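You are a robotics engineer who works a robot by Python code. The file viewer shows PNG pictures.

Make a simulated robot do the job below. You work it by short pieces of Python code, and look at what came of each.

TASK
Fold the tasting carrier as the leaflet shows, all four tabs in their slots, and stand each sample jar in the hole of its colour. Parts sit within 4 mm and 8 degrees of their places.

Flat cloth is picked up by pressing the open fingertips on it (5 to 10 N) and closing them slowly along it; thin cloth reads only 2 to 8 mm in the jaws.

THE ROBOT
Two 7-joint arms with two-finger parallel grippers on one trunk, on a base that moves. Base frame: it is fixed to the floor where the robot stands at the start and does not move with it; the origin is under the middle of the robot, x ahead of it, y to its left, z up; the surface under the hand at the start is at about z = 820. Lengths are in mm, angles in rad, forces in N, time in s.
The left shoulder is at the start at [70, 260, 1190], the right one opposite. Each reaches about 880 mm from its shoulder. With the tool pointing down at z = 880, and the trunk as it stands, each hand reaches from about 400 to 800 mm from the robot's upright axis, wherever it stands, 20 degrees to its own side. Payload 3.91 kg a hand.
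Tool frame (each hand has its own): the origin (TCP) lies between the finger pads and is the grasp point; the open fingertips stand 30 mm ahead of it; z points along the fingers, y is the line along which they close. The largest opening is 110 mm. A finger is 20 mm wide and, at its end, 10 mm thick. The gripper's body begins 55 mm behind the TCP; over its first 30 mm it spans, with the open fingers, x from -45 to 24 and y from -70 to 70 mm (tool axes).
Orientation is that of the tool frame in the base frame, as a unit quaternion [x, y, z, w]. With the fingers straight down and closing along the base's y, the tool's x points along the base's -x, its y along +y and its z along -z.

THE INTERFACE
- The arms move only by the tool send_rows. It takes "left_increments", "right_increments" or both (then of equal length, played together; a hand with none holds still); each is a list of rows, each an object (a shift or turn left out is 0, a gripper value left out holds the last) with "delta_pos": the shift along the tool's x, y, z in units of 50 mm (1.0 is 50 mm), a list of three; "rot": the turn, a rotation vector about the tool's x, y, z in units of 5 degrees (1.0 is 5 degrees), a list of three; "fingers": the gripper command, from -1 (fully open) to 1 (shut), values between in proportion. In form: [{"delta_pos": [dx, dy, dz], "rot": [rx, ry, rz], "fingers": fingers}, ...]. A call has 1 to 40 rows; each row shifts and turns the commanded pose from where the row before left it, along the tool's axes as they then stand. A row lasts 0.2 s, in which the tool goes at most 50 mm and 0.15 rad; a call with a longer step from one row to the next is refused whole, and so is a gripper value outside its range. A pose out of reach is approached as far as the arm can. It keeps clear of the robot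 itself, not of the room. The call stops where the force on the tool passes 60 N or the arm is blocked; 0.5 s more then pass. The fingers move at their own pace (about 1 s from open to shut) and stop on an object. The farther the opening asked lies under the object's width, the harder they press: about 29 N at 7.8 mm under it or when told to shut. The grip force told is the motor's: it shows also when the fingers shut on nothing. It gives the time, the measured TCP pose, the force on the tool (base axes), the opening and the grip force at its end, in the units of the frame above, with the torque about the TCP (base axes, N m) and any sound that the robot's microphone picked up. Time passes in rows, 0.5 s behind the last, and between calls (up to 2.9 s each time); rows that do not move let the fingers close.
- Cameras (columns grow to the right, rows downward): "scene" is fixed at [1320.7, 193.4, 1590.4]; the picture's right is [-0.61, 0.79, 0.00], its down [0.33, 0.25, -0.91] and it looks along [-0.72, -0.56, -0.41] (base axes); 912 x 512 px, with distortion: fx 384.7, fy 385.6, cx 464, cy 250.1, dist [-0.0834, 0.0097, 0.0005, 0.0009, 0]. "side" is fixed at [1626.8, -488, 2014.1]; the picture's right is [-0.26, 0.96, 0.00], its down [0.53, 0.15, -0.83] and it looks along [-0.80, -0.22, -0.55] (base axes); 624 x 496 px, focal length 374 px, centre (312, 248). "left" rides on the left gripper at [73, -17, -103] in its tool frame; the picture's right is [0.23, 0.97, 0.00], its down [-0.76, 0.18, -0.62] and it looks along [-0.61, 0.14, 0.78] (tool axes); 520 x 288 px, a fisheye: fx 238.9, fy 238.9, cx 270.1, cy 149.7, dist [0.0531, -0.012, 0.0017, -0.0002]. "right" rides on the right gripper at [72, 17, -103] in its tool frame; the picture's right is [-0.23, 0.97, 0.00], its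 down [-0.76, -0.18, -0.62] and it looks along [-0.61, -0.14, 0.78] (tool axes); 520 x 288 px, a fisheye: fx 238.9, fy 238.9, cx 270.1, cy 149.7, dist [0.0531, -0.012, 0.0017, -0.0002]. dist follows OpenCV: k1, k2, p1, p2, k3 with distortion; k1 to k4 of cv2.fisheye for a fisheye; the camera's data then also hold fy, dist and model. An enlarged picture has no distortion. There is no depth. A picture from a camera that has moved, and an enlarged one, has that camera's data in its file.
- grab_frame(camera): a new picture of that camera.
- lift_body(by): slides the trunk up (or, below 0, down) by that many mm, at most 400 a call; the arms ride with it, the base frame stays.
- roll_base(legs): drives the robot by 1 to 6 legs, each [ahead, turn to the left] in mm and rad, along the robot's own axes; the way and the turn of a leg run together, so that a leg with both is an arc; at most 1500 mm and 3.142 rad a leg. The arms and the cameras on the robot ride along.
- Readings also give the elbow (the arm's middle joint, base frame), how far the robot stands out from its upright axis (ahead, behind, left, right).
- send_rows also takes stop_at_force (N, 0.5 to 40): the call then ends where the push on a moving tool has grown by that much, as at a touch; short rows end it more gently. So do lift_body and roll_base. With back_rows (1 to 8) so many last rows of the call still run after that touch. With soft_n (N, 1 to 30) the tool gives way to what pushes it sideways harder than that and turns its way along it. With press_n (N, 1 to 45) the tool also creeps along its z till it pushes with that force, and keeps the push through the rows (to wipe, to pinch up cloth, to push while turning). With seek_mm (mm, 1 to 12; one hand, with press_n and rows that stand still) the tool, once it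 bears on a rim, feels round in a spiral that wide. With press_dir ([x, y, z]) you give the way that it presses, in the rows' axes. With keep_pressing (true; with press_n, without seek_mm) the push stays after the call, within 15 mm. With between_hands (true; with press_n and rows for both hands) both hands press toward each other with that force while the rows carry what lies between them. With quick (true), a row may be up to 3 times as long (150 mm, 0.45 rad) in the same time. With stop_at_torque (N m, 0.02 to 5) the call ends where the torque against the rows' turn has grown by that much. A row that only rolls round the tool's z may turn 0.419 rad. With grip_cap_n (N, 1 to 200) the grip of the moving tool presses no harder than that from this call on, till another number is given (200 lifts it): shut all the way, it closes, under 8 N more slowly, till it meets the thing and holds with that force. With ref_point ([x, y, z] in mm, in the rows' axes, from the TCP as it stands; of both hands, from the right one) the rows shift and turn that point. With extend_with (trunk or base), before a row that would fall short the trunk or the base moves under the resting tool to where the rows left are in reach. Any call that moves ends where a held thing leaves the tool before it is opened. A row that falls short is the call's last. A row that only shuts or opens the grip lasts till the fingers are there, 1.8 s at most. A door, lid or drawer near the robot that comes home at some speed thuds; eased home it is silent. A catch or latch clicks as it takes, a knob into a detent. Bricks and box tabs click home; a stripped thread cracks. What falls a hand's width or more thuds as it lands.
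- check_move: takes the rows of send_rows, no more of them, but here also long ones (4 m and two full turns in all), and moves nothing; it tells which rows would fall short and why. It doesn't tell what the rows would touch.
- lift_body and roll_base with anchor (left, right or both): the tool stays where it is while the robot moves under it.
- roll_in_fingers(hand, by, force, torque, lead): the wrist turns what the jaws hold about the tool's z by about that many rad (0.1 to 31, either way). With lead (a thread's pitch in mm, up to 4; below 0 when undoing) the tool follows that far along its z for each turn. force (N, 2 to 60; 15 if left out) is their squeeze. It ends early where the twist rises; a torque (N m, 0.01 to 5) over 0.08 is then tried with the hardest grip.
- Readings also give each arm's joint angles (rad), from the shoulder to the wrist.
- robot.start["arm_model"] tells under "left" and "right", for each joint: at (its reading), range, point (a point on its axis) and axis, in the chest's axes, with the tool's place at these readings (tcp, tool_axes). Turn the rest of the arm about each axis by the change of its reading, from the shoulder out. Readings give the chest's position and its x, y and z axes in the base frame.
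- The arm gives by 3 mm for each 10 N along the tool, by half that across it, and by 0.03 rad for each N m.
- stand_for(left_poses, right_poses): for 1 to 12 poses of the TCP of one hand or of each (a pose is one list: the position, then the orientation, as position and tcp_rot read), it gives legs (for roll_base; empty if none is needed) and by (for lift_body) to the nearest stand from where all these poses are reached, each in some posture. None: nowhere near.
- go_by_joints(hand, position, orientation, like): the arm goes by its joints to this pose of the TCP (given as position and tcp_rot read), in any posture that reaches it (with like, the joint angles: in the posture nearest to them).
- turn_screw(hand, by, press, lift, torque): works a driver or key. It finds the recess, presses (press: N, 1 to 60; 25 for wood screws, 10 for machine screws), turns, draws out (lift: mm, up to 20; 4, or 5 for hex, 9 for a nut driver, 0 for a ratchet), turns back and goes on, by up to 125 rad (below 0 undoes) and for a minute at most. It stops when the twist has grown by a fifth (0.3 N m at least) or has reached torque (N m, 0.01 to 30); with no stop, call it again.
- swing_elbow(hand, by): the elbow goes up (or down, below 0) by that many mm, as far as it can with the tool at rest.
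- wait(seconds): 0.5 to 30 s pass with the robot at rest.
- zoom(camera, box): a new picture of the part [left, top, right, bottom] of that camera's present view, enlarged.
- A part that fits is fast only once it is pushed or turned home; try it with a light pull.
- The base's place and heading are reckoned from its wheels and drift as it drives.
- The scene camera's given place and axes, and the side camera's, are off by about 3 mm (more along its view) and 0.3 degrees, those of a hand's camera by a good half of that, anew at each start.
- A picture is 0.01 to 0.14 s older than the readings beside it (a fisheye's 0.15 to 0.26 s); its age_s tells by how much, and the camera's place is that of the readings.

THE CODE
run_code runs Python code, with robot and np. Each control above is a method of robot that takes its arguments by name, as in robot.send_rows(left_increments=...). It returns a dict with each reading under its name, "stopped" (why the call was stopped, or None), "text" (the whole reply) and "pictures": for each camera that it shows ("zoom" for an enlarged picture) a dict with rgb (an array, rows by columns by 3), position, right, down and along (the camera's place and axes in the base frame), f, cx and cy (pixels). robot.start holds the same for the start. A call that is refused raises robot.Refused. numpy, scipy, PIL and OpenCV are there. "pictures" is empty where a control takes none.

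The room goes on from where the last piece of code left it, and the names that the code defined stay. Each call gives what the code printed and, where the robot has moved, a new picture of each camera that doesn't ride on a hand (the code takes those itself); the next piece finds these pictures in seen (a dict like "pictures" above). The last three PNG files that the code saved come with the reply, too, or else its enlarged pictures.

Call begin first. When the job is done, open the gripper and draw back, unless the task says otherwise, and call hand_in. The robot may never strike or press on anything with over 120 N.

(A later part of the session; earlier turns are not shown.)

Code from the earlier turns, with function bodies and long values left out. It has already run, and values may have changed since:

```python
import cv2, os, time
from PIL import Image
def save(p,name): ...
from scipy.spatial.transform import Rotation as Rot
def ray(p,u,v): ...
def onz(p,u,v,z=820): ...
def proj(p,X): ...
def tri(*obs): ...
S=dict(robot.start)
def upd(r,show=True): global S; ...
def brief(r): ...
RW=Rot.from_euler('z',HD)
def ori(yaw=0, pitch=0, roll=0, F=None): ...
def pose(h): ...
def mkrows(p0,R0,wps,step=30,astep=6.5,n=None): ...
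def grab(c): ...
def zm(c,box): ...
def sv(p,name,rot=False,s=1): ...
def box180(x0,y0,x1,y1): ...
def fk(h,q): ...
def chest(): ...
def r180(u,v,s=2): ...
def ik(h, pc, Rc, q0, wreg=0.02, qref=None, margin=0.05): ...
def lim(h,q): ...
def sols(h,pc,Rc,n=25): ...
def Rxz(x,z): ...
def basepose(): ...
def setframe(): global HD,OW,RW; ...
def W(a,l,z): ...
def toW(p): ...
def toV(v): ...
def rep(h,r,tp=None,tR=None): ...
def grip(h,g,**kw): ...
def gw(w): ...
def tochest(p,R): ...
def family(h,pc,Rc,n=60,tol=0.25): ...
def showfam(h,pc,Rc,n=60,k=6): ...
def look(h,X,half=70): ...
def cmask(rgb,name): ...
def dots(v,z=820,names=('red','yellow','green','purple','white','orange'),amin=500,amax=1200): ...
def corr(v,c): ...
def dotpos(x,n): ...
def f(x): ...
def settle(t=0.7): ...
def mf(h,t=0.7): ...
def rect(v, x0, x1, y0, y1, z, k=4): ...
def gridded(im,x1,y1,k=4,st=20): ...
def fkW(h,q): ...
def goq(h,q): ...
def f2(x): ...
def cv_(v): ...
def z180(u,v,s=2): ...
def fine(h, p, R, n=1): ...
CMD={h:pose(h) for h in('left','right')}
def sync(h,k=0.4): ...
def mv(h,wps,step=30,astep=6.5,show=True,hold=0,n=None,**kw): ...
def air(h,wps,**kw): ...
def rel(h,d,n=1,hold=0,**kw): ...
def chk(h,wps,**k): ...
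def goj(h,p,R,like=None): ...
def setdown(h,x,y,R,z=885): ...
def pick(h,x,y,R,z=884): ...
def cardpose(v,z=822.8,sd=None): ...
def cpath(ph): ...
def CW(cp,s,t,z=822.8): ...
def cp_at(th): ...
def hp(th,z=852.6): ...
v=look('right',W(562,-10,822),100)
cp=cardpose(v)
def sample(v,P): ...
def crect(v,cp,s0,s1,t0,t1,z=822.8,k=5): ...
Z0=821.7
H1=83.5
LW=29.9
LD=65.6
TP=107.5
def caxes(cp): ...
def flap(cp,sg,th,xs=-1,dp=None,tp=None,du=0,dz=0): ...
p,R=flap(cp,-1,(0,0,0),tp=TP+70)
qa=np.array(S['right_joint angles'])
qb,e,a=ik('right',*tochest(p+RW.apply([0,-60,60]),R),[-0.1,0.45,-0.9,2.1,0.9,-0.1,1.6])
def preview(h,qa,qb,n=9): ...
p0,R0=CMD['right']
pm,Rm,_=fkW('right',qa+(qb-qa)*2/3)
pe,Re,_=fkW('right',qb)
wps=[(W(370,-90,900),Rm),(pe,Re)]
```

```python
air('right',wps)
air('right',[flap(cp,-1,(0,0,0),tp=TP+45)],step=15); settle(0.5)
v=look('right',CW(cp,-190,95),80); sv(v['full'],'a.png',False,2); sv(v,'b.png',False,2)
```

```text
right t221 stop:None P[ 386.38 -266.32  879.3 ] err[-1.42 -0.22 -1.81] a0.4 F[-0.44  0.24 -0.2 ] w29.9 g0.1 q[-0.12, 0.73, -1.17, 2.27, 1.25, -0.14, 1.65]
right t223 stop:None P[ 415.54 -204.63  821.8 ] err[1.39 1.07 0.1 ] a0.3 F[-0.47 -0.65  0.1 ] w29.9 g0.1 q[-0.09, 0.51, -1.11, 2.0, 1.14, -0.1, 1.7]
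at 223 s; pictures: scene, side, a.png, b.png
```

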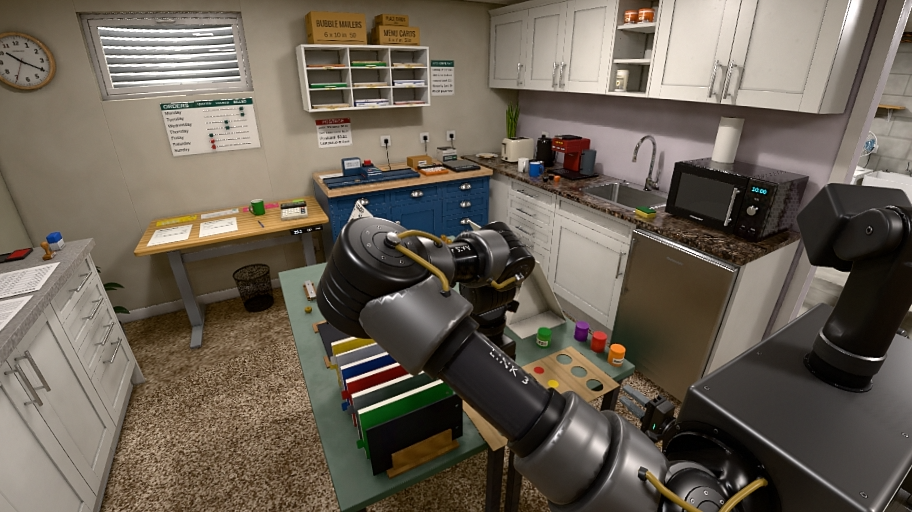

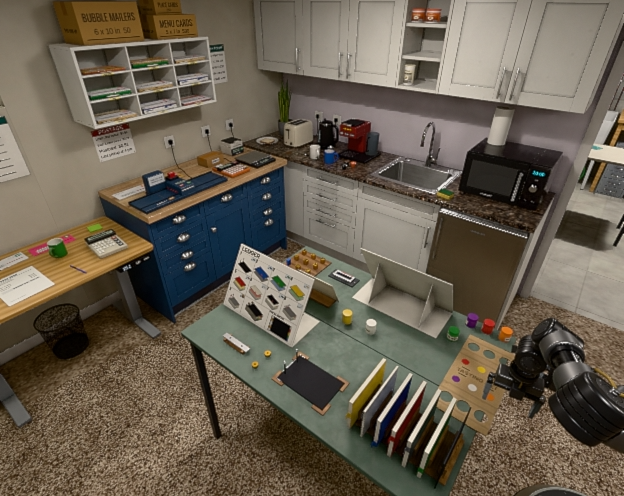

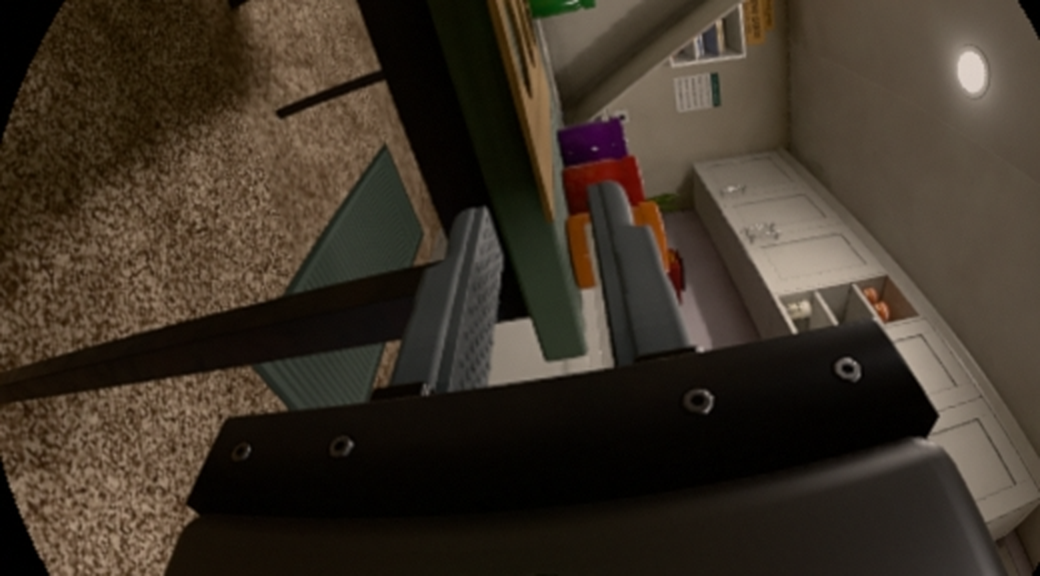

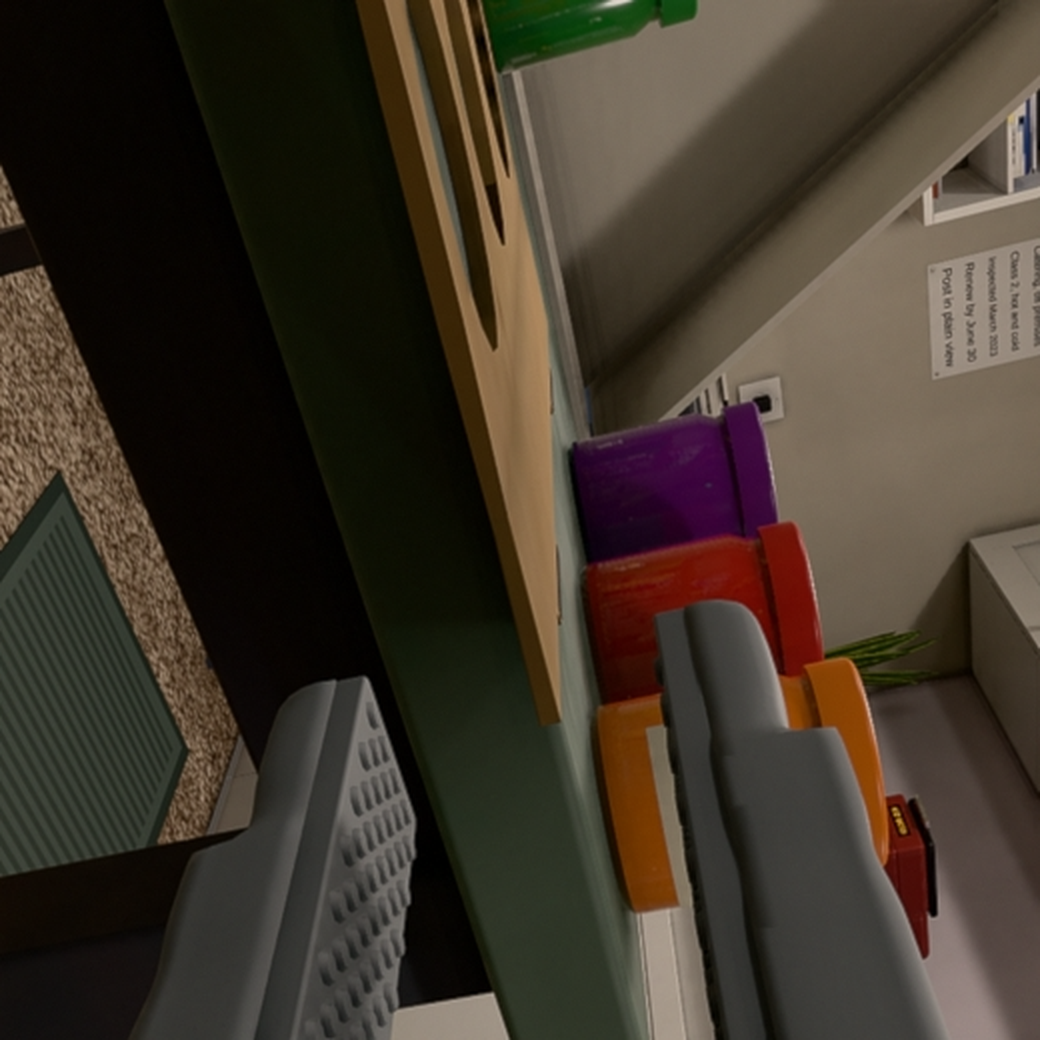

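```python
air('left',[(W(520,120,1020),ori(180)),(W(560,20,960),ori(270))]); settle(0.5)
vl=look('left',W(562,-10,822),100); cpl=cardpose(vl)
def endview(v,cp,s0,s1,z0,z1,t=97.5,k=6,lines=None):
    # as seen from the robot: +s (left) on the picture's left
    ss=np.arange(s1,s0,-1/k); zs=np.arange(z1,z0,-1/k); Sg,Zg=np.meshgrid(ss,zs)
    es,et,ez=caxes(cp); P=CW(cp,0,t,Z0)+Sg.ravel()[:,None]*es+Zg.ravel()[:,None]*ez
    im=np.ascontiguousarray(np.clip(sample(cv_(v),P).reshape(*Sg.shape,3)*1.3,0,255).astype('uint8'))
    px=lambda s,z:(int(round((s1-s)*k)),int(round((z1-z)*k)))
    for s_ in range(int(np.ceil(s0/10))*10,int(s1),10): cv2.line(im,px(s_,z1),px(s_,z1-2),(255,255,0),1); cv2.putText(im,str(s_),(px(s_,0)[0]-12,26),0,0.4,(255,255,0),1)
    for z_ in range(int(np.ceil(z0/10))*10,int(z1),10): cv2.line(im,px(s1,z_),px(s1-2,z_),(255,255,0),1); cv2.putText(im,str(z_),(16,px(0,z_)[1]+4),0,0.4,(255,255,0),1)
    for q in lines or []: cv2.circle(im,px(*q),3,(0,255,255),1)
    return im
def chain(sg,th):
    a=np.radians(np.cumsum(th)); p=np.array([H1,0.]); out=[p]
    for L,x in zip((LW,LD,28.3),a): p=p+L*np.array([np.cos(x),np.sin(x)]); out.append(p)
    return [(sg*q[0],q[1]) for q in out]
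Image.fromarray(endview(v,cp,-230,-120,-25,25,lines=chain(-1,(0,0,0)),k=8)).save('a.png')
```

```text
left t229 stop:None P[558.45  20.75 959.4 ] err[-1.55  0.75 -0.6 ] a0.2 F[ 0.6  -0.61 -0.3 ] w109.6 g0.0 q[1.8, -0.03, -1.95, 1.33, -1.25, 0.31, 1.37]
card [561.65  -8.71] heading 90.87 ['red', 'yellow', 'green', 'purple', 'white', 'orange'] scale 1.001
at 230 s; pictures: scene, side, a.png
```

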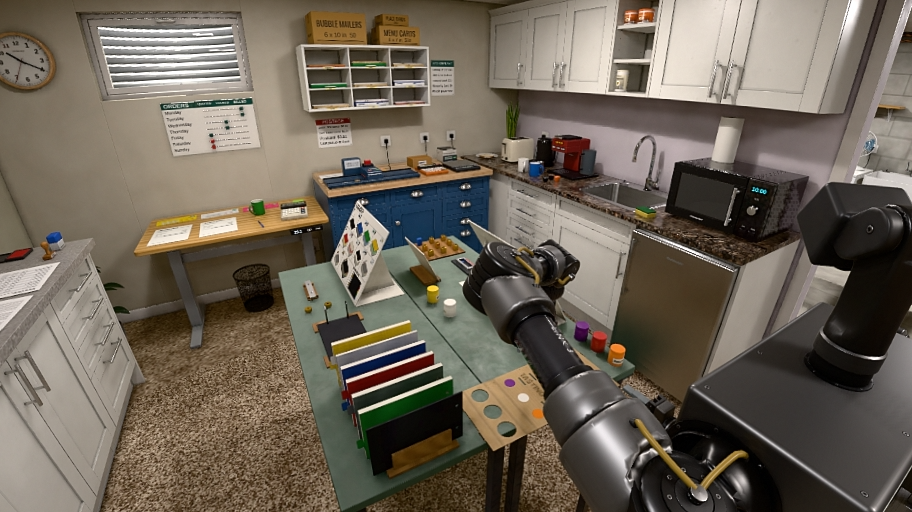

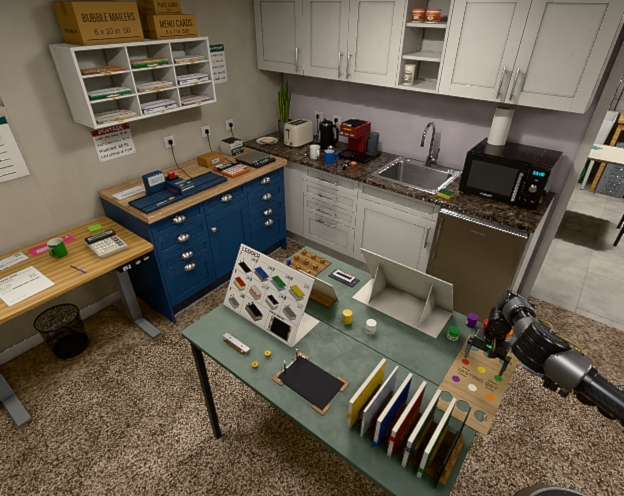

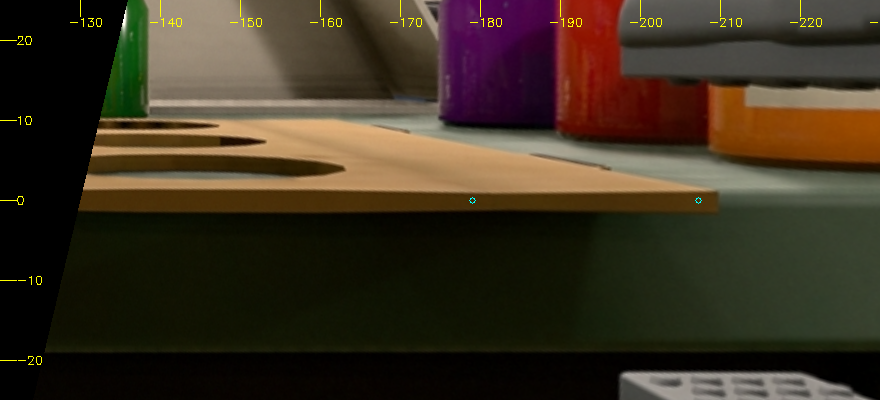

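```python
cp=(np.array([562.5,-8.6]),90.9); Z0=821.6
def holddown(h,s,t,yaw,N=10):
    air(h,[(CW(cp,s,t,880),ori(yaw))],step=20,show=False); air(h,[(CW(cp,s,t,857),ori(yaw))],step=8,show=False)
    r=upd(robot.send_rows(**{h+'_increments':[{}]*6},press_n=N,keep_pressing=True),False); rep(h,r); CMD[h]=pose(h); return r
holddown('left',35,-8,270.9)
air('right',[flap(cp,-1,(0,0,0),tp=TP+15)],step=8)
air('right',[flap(cp,-1,(0,0,0))],step=4); settle(0.5)
print(toV(S['left_wrist_force']))
v=look('right',CW(cp,-190,95),70)
Image.fromarray(endview(v,cp,-230,-150,-25,25,lines=chain(-1,(0,0,0)),k=10)).save('a.png')
```

```text
left t234 stop:None P[568.15  26.98 852.5 ] F[ 0.79 -0.3   9.1 ] w110.1 g0.1 q[1.62, -0.07, -2.06, 1.19, -1.13, 0.22, 1.32]
right t235 stop:None P[ 442.15 -206.25  821.4 ] err[-0.93 -0.75 -0.2 ] a0.4 F[-0.19 -0.31  0.2 ] w29.9 g0.1 q[-0.04, 0.5, -1.08, 1.96, 1.1, -0.13, 1.73]
right t236 stop:None P[ 456.62 -204.79  822.2 ] err[-1.45  0.48  0.6 ] a0.2 F[-1.04  0.85  0.  ] w29.9 g0.0 q[0.0, 0.49, -1.09, 1.92, 1.09, -0.17, 1.75]
[ 1.2   0.98 11.2 ]
at 237 s; pictures: scene, side, a.png
```

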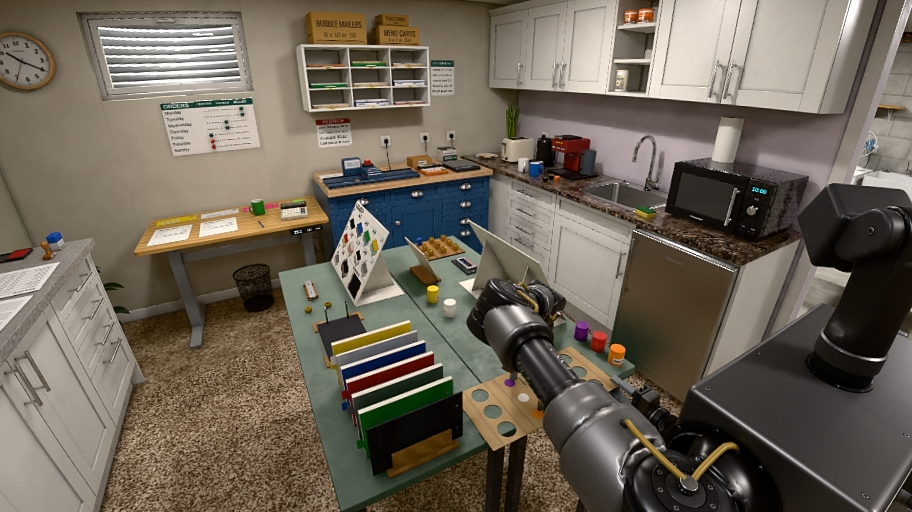

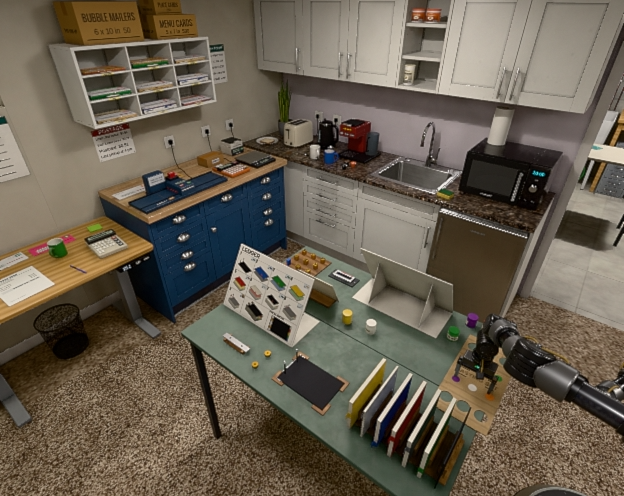

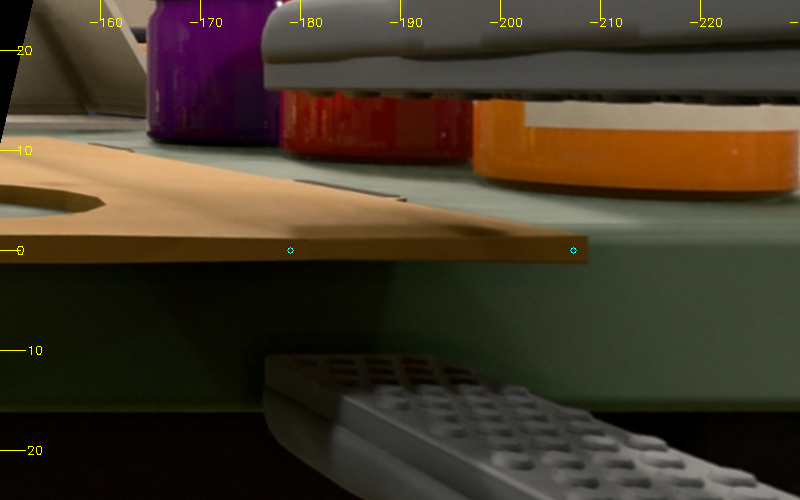

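```python
cp=(np.array([562.2,-9.4]),90.9)
air('right',[flap(cp,-1,(0,0,0))],n=1,show=False)
grip('right',1,grip_cap_n=22); print(mf('right'),S['right_grip_width'])
def roll(h,sg,tha,thb,da=5,xs=-1,hold=3,**kw):
    tha=np.array(tha,float);thb=np.array(thb,float); k=max(1,int(np.ceil(max(abs((thb-tha).sum()),np.abs(thb-tha).max())/da)))
    fk_={x:kw.pop(x) for x in('dp','tp','du','dz') if x in kw}
    r=mv(h,[flap(cp,sg,tha+(thb-tha)*(i+1)/k,xs,**fk_) for i in range(k)],n=1,hold=hold,**kw)
    o='left' if h=='right' else 'right'
    print('   meanF',toV(r.get(h+'_mean force',r[h+'_wrist_force'])),'M',toV(r[h+'_moment']),'other F',toV(r.get(o+'_mean force',r[o+'_wrist_force'])))
    return r
for a,b in((0,30),(30,60),(60,90)): roll('right',-1,(0,0,a),(0,0,b))
settle(0.5)
v=look('right',CW(cp,-175,95,830),90)
Image.fromarray(endview(v,cp,-230,-110,-25,50,lines=chain(-1,(0,0,90)),k=8)).save('a.png')
sv(zm('scene',[540,330,660,420]),'b.png')
```

```text
right t239 stop:None P[ 458.06 -205.78  822.  ] F[-1.01  1.52 -0.3 ] w1.9 g28.6 q[0.0, 0.49, -1.08, 1.92, 1.09, -0.16, 1.75]
[-0.88  1.57  0.11] 1.9
right t242 stop:None P[ 456.27 -203.52  828.7 ] err[-1.47  0.4  -0.9 ] a0.3 F[-0.22  2.2   1.9 ] w1.9 g29.0 q[0.03, 0.5, -1.12, 1.95, 1.13, -0.18, 1.22]
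   meanF [1.33 1.83 1.38] M [0.11 0.05 0.02] other F [0.42 0.13 9.75]
right t244 stop:None P[ 456.2  -198.73  834.6 ] err[-1.45 -0.66 -0.86] a0.3 F[ 1.38 -1.35  2.8 ] w1.9 g28.5 q[0.06, 0.5, -1.17, 1.96, 1.17, -0.2, 0.67]
   meanF [-0.05 -1.54  2.77] M [ 0.11  0.08 -0.02] other F [0.73 0.59 9.97]
right t246 stop:None P[ 456.87 -189.98  836.  ] err[-0.66  0.09 -1.6 ] a0.2 F[ 0.28 -1.85  4.1 ] w1.9 g28.9 q[0.08, 0.49, -1.21, 1.96, 1.22, -0.21, 0.13]
   meanF [-0.32 -0.95  3.26] M [ 0.    0.12 -0.02] other F [ 2.03  0.44 10.43]
at 246 s; pictures: scene, side, a.png, b.png
```

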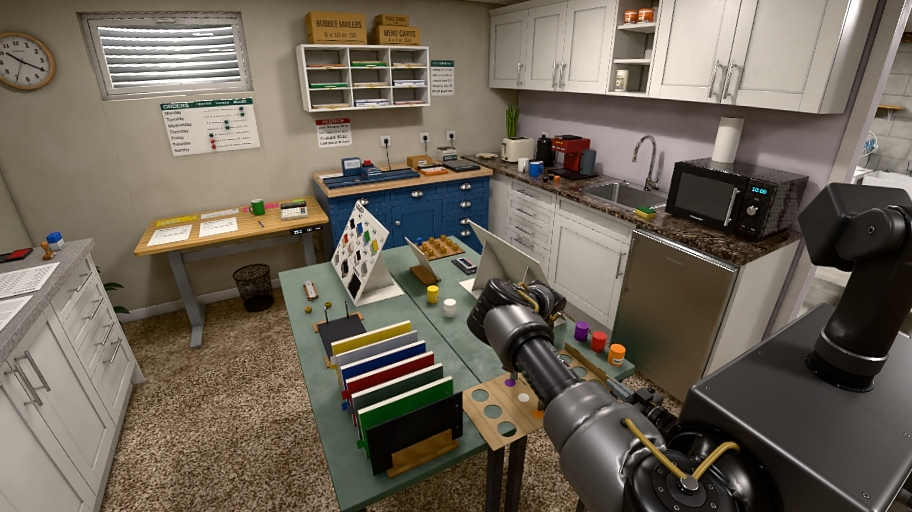

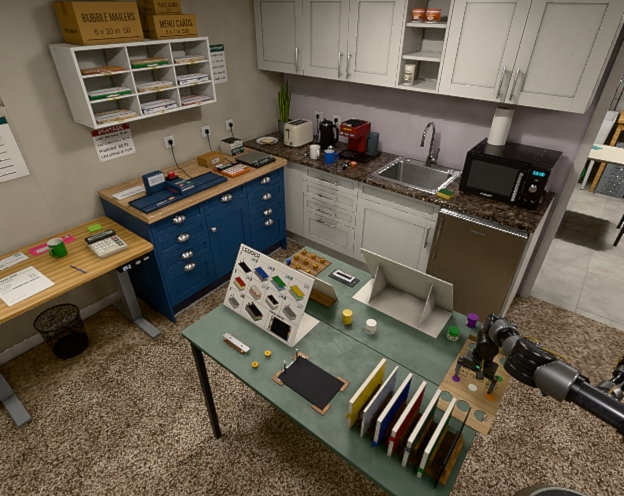

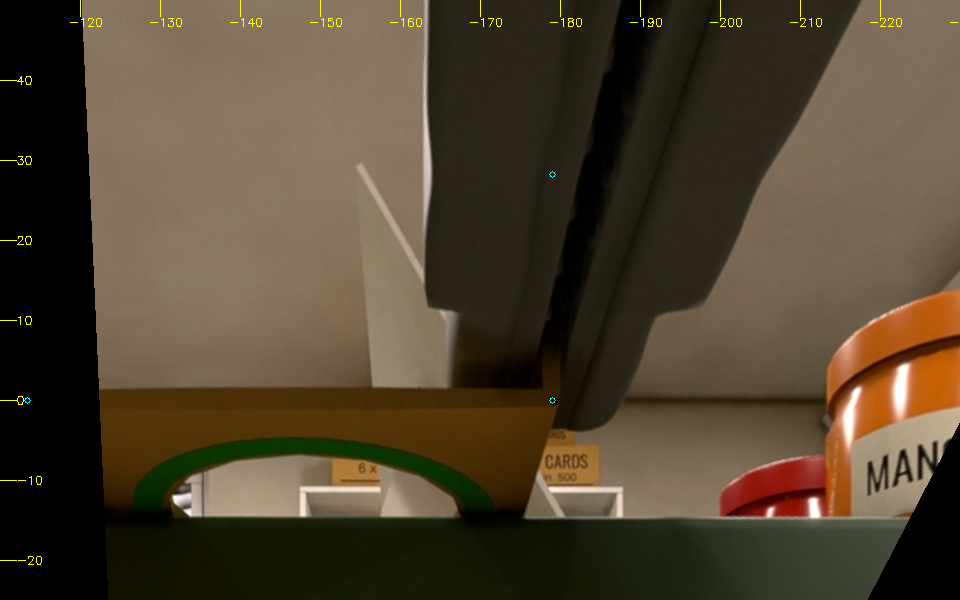

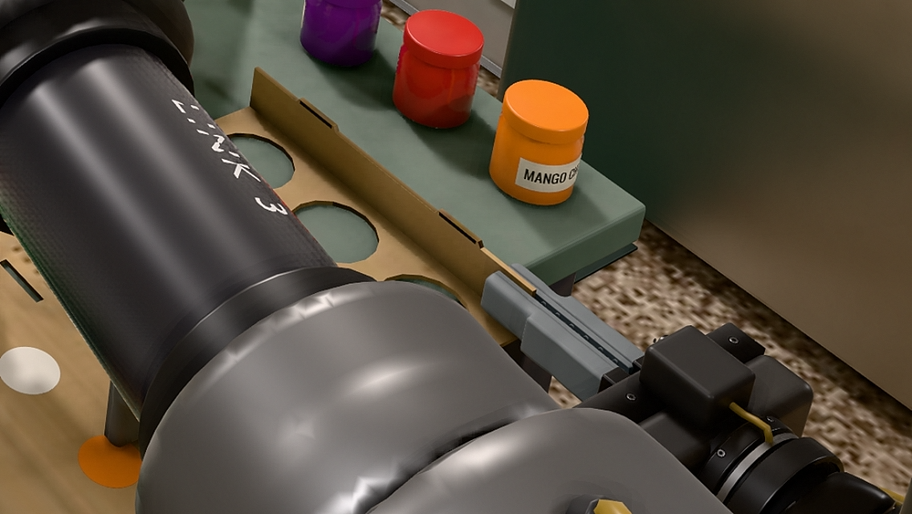

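```python
roll('right',-1,(0,0,90),(0,0,100),dz=1)
grip('right',gw(40)); print(mf('right'))
air('right',[flap(cp,-1,(0,0,90),tp=TP+45,dz=2)],step=8); settle(1)
v=look('right',CW(cp,-175,95,830),70)
Image.fromarray(endview(v,cp,-230,-130,-25,50,lines=chain(-1,(0,0,90)),k=8)).save('a.png')
sv(zm('scene',[540,330,660,420]),'b.png')
```

```text
right t247 stop:None P[ 455.59 -186.17  836.9 ] err[-1.89  1.12 -1.46] a0.1 F[-1.62 -1.28 -0.1 ] w1.9 g28.9 q[0.09, 0.48, -1.22, 1.96, 1.22, -0.22, -0.06]
   meanF [-0.95 -1.28  0.16] M [ 0.02  0.04 -0.06] other F [ 1.55  0.84 10.47]
right t248 stop:None P[ 455.89 -186.58  837.9 ] F[ 0.74 -0.43 -0.7 ] w39.6 g0.1 q[0.09, 0.48, -1.22, 1.96, 1.22, -0.22, -0.06]
[-0.01 -0.27  0.08]
right t251 stop:None P[ 413.33 -189.72  838.3 ] err[ 0.8   1.05 -1.3 ] a0.4 F[-0.28 -0.35  0.  ] w39.6 g0.2 q[-0.06, 0.48, -1.16, 2.05, 1.19, -0.12, 0.04]
at 252 s; pictures: scene, side, a.png, b.png
```

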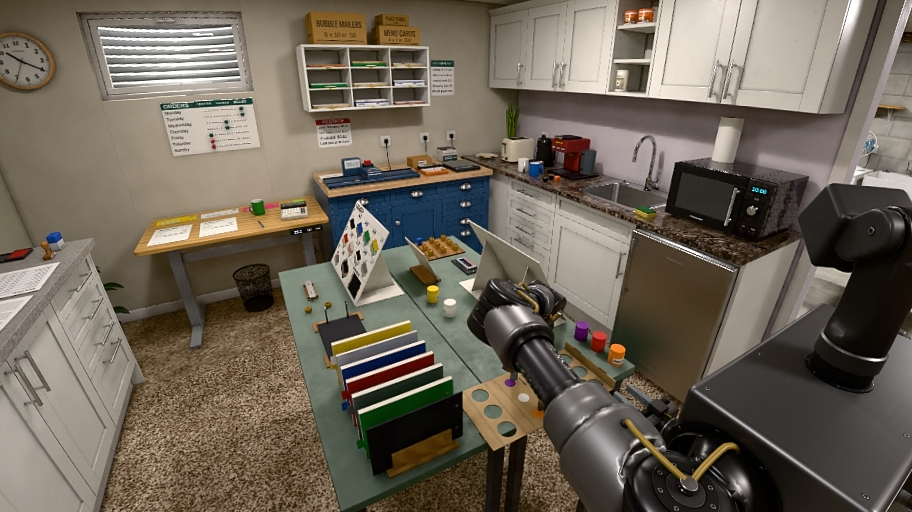

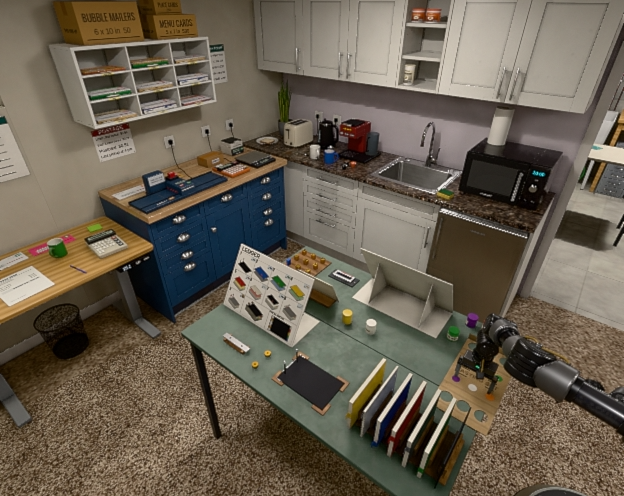

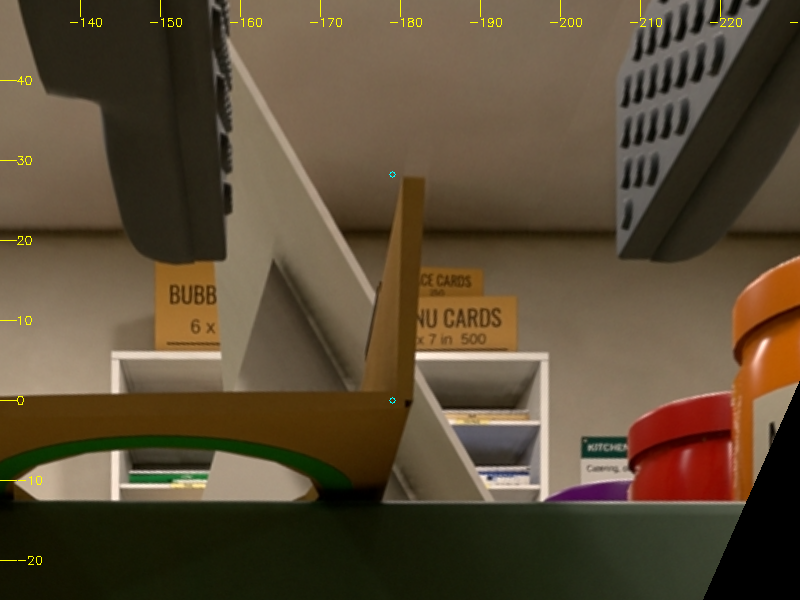

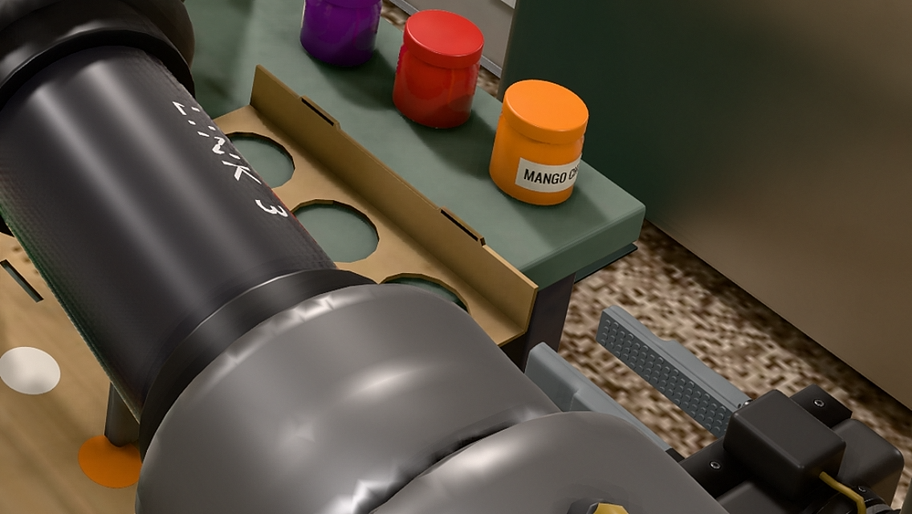

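```python
def mir(p,R):
    x=toW(p); M=np.diag([1,-1,1.]); return W(x[0],-x[1],x[2]),RW*Rot.from_matrix(M@(RW.inv()*R).as_matrix()@M)
def unhold(h):
    CMD[h]=pose(h); rel(h,[0,0,40],4,2); CMD[h]=pose(h)
p13,R13,_=fkW('right',qa+(qb-qa)/3)
PATH_R=[(W(400,-300,1000),ori(80)),(W(350,-120,950),R13),(W(370,-90,900),Rm),(pe,Re)]
PATH_L=[mir(*w) for w in PATH_R]
unhold('left')
air('left',[(W(520,80,1000),ori(272)),(W(420,180,1010),ori(275)),PATH_L[0]])
print(chk('left',PATH_L[1:],step=40,astep=8)['text'])
```

```text
left t257 stop:None P[ 400.08  298.2  1000.9 ] err[ 0.08 -1.8   0.9 ] a0.3 F[0.11 0.49 0.3 ] w110.0 g0.1 q[2.07, 0.8, -2.05, 2.34, -1.26, 0.18, 1.65]
every row is in reach
at 257 s; pictures: scene, side
```

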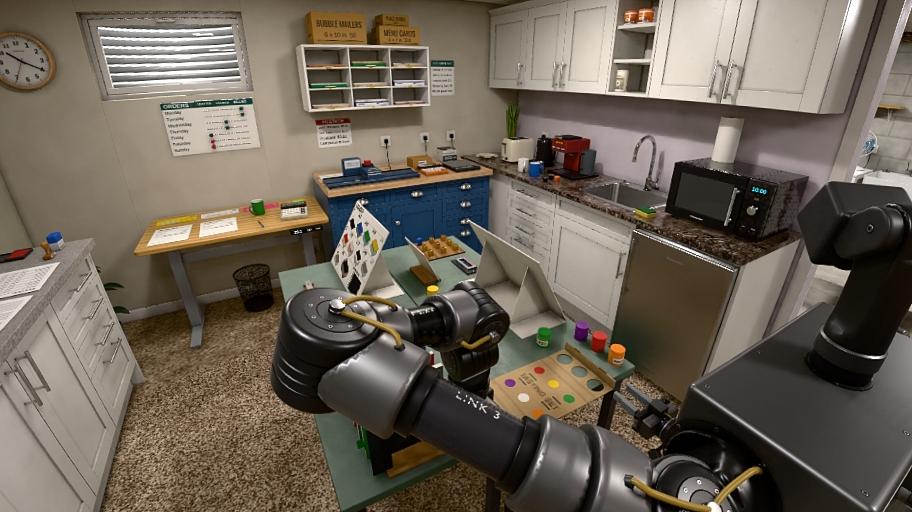

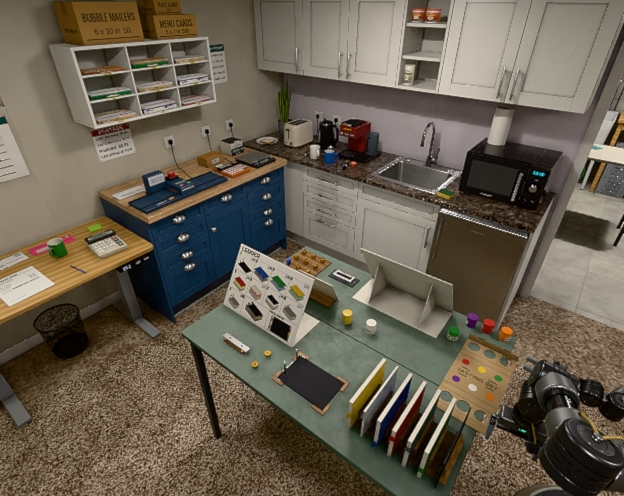

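```python
grip('left',gw(30))
air('left',PATH_L[1:],step=30,astep=6)
air('left',[flap(cp,1,(0,0,0),tp=TP+45)],step=15)
def edgepose(cp,s,xs,tp=TP):
    es,et,ez=caxes(cp); return CW(cp,s,tp,Z0),Rot.from_matrix(Rxz(xs*es,-et))
air('right',[(edgepose(cp,-130,-1,TP+45)[0],Rot.from_rotvec(-caxes(cp)[1]*np.radians(-45))*CMD['right'][1],gw(30)),edgepose(cp,-55,-1,TP+45)],step=20)
settle(0.5)
v=look('right',CW(cp,-60,95),70); w=look('left',CW(cp,190,95),70)
Image.fromarray(np.vstack([endview(v,cp,-110,0,-20,20,lines=[(-83.5,0)],k=8),endview(w,cp,120,230,-20,20,lines=chain(1,(0,0,0)),k=8)])).save('a.png')
```

```text
left t258 stop:None P[400.65 299.11 999.8 ] F[ 0.21 -0.46 -0.8 ] w29.8 g0.1 q[2.07, 0.8, -2.05, 2.33, -1.26, 0.18, 1.65]
left t266 stop:None P[388.39 266.41 880.  ] err[ 0.59  0.3  -1.11] a0.3 F[-0.02 -0.45 -0.6 ] w29.8 g0.1 q[-0.1, 0.72, -1.19, 2.27, 1.26, -0.14, 1.64]
left t268 stop:None P[407.4  181.75 821.9 ] err[ 0.74 -1.43  0.3 ] a0.4 F[ 0.32 -0.95  0.2 ] w29.8 g0.0 q[-0.1, 0.42, -1.14, 1.98, 1.19, -0.06, 1.62]
right t272 stop:None P[409.79 -66.09 820.9 ] err[-0.79  0.7  -0.7 ] a0.3 F[-1.06  0.4  -0.1 ] w30.0 g0.0 q[-0.04, 0.16, -1.22, 1.83, 1.21, -0.04, -1.65]
at 272 s; pictures: scene, side, a.png
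```

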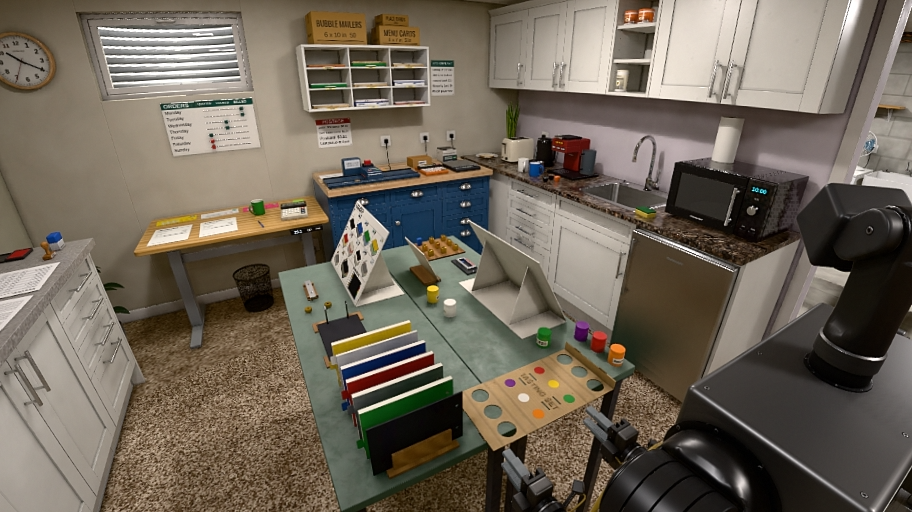

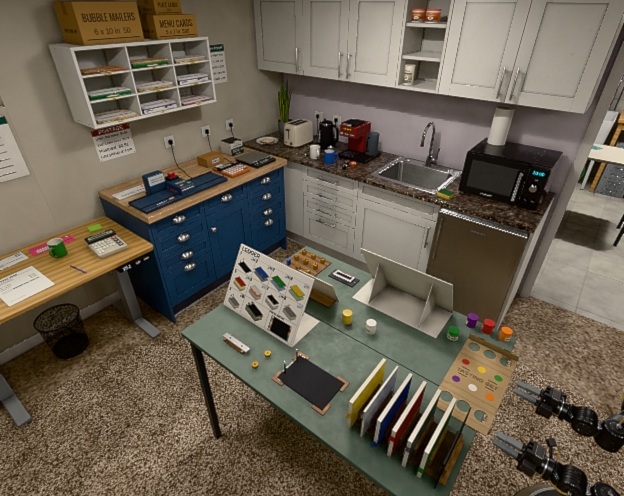

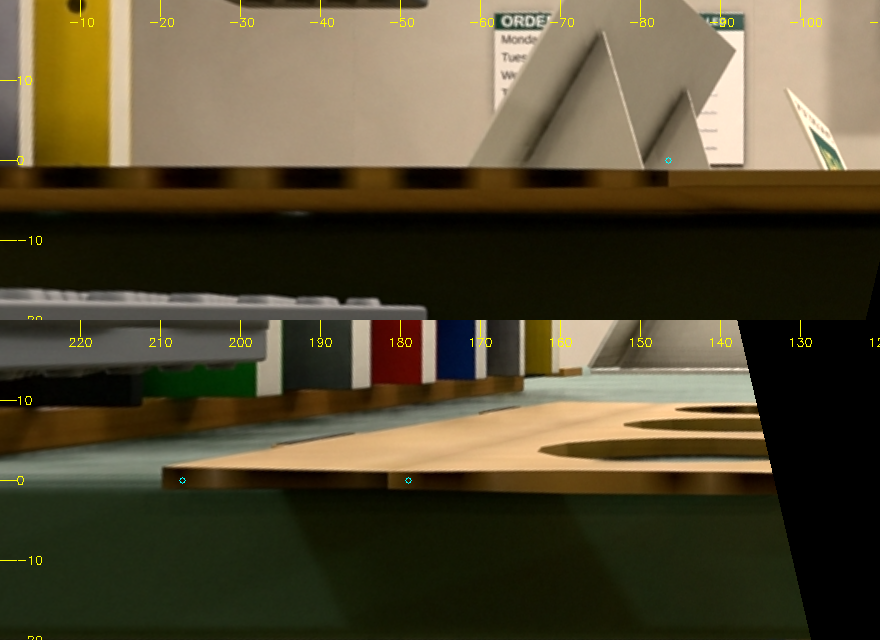

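```python
air('right',[edgepose(cp,-55,-1,TP+15)],step=8,show=False); air('right',[edgepose(cp,-55,-1)],step=4)
grip('right',1); print(mf('right'))
air('left',[flap(cp,1,(0,0,0),tp=TP+15,du=1)],step=8,show=False); air('left',[flap(cp,1,(0,0,0),du=1)],step=4)
grip('left',1); print(mf('left'),toV(S['right_mean force']))
for a,b in((0,45),(45,90)): roll('left',1,(0,0,a),(0,0,b),du=1,dz=0.7)
settle(0.5)
v=look('left',CW(cp,175,95,830),90)
Image.fromarray(endview(v,cp,110,230,-25,50,lines=chain(1,(0,0,90)),k=8)).save('a.png')
```

```text
right t275 stop:None P[454.54 -66.35 822.3 ] err[-1.04 -0.27  0.7 ] a0.2 F[-0.34 -0.7  -0.6 ] w30.0 g0.0 q[0.03, 0.14, -1.16, 1.76, 1.16, -0.11, -1.6]
right t276 stop:None P[454.66 -66.85 822.4 ] F[0.1  0.26 0.3 ] w1.9 g29.5 q[0.03, 0.15, -1.16, 1.76, 1.15, -0.11, -1.6]
[0.03 0.01 0.56]
left t279 stop:None P[450.61 185.4  823.2 ] err[-1.03  0.51  1.6 ] a0.3 F[-0.25 -0.66  0.  ] w29.8 g0.1 q[-0.0, 0.41, -1.11, 1.92, 1.15, -0.15, 1.67]
left t280 stop:None P[450.52 185.58 823.1 ] F[-0.04 -0.89  0.2 ] w2.1 g29.1 q[-0.0, 0.42, -1.11, 1.92, 1.14, -0.15, 1.68]
[ 0.08  0.12 -0.11] [0.51 0.13 1.23]
left t283 stop:None P[451.62 180.7  835.1 ] err[-0.09  0.5   1.49] a0.4 F[0.81 2.34 1.  ] w2.1 g29.2 q[0.04, 0.43, -1.16, 1.95, 1.2, -0.18, 0.86]
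   meanF [-0.02  2.79  1.08] M [-0.08 -0.06  0.03] other F [ 0.47 -2.72  0.43]
left t286 stop:None P[452.29 169.71 837.7 ] err[ 0.41  0.82 -0.6 ] a0.2 F[0.48 4.05 0.8 ] w2.1 g29.0 q[0.04, 0.4, -1.16, 1.96, 1.2, -0.19, 0.03]
   meanF [-0.41  4.49  0.51] M [ 0.04  0.04 -0.01] other F [ 0.49 -3.98 -0.03]
at 286 s; pictures: scene, side, a.png
```

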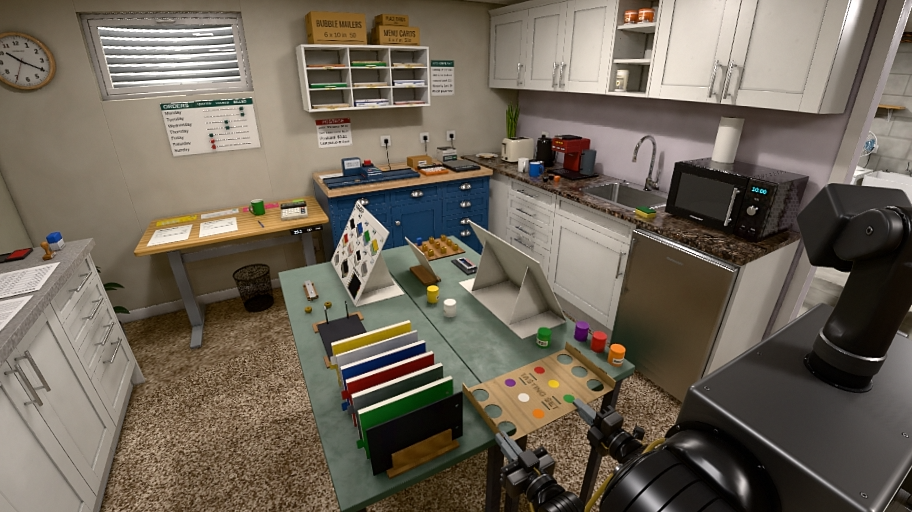

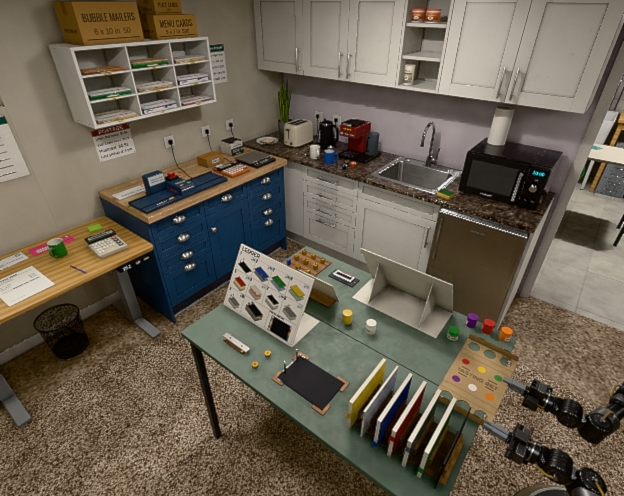

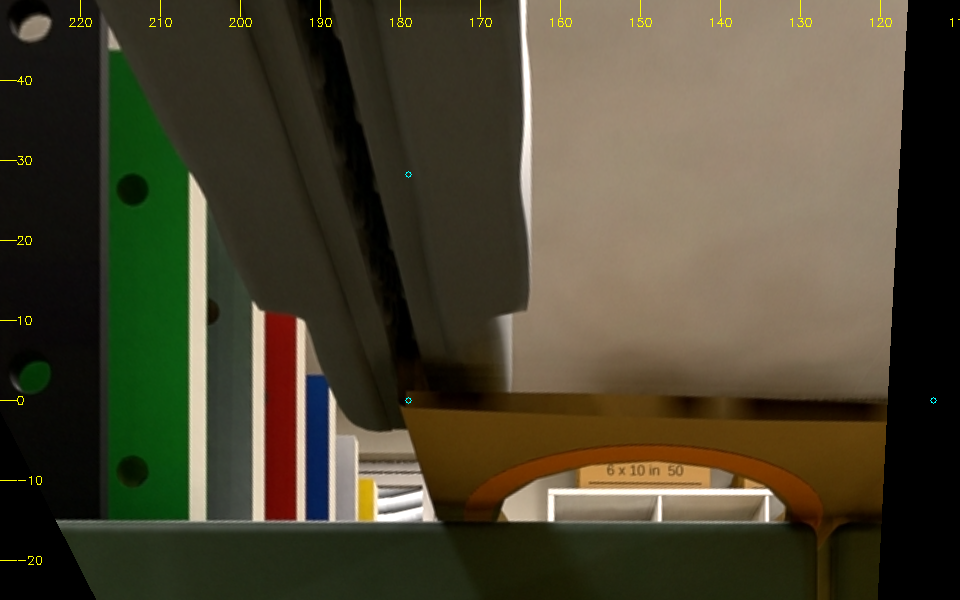

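```python
roll('left',1,(0,0,90),(0,0,100),du=2.2,dz=0.3)
for a,b in((0,30),(30,60),(60,90)): roll('left',1,(0,a,100),(0,b,100),du=2.2,dz=0.7,da=4)
settle(0.5)
v=look('left',CW(cp,100,95,870),110)
Image.fromarray(endview(v,cp,50,170,-15,95,lines=chain(1,(0,90,100)),k=8)).save('a.png')
sv(zm('scene',[440,340,620,460]),'b.png')
```

```text
left t288 stop:None P[452.87 167.45 838.  ] err[0.96 0.14 0.34] a0.3 F[ 0.06  2.55 -0.3 ] w2.1 g28.5 q[0.04, 0.39, -1.17, 1.95, 1.2, -0.19, -0.14]
   meanF [-0.6   2.32  0.49] M [ 0.   -0.03  0.  ] other F [ 0.18 -2.43  0.51]
left t290 stop:None P[451.71 152.23 868.  ] err[-0.46  1.21  0.64] a0.3 F[-0.12  4.66  1.1 ] w2.1 g29.0 q[0.04, 0.35, -1.15, 2.04, 1.21, -0.22, -0.79]
   meanF [0.17 4.48 1.51] M [ 0.05 -0.01 -0.05] other F [ 0.52 -4.64  0.42]
left t292 stop:None P[452.55 121.36 886.3 ] err[-0.07 -0.9   1.72] a0.4 F[-0.38  2.79  2.1 ] w2.1 g29.3 q[0.04, 0.26, -1.14, 2.06, 1.21, -0.23, -1.43]
   meanF [0.21 3.05 2.59] M [ 0.05 -0.06 -0.02] other F [ 0.32 -4.03 -0.05]
left t294 stop:None P[453.8   89.57 887.  ] err[0.66 0.83 1.88] a0.4 F[0.2  0.53 1.4 ] w2.1 g28.4 q[0.02, 0.16, -1.12, 2.01, 1.18, -0.2, -2.0]
   meanF [-0.57  0.62  1.75] M [ 0.03 -0.01  0.02] other F [ 0.37 -1.   -0.11]
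at 295 s; pictures: scene, side, a.png, b.png
```

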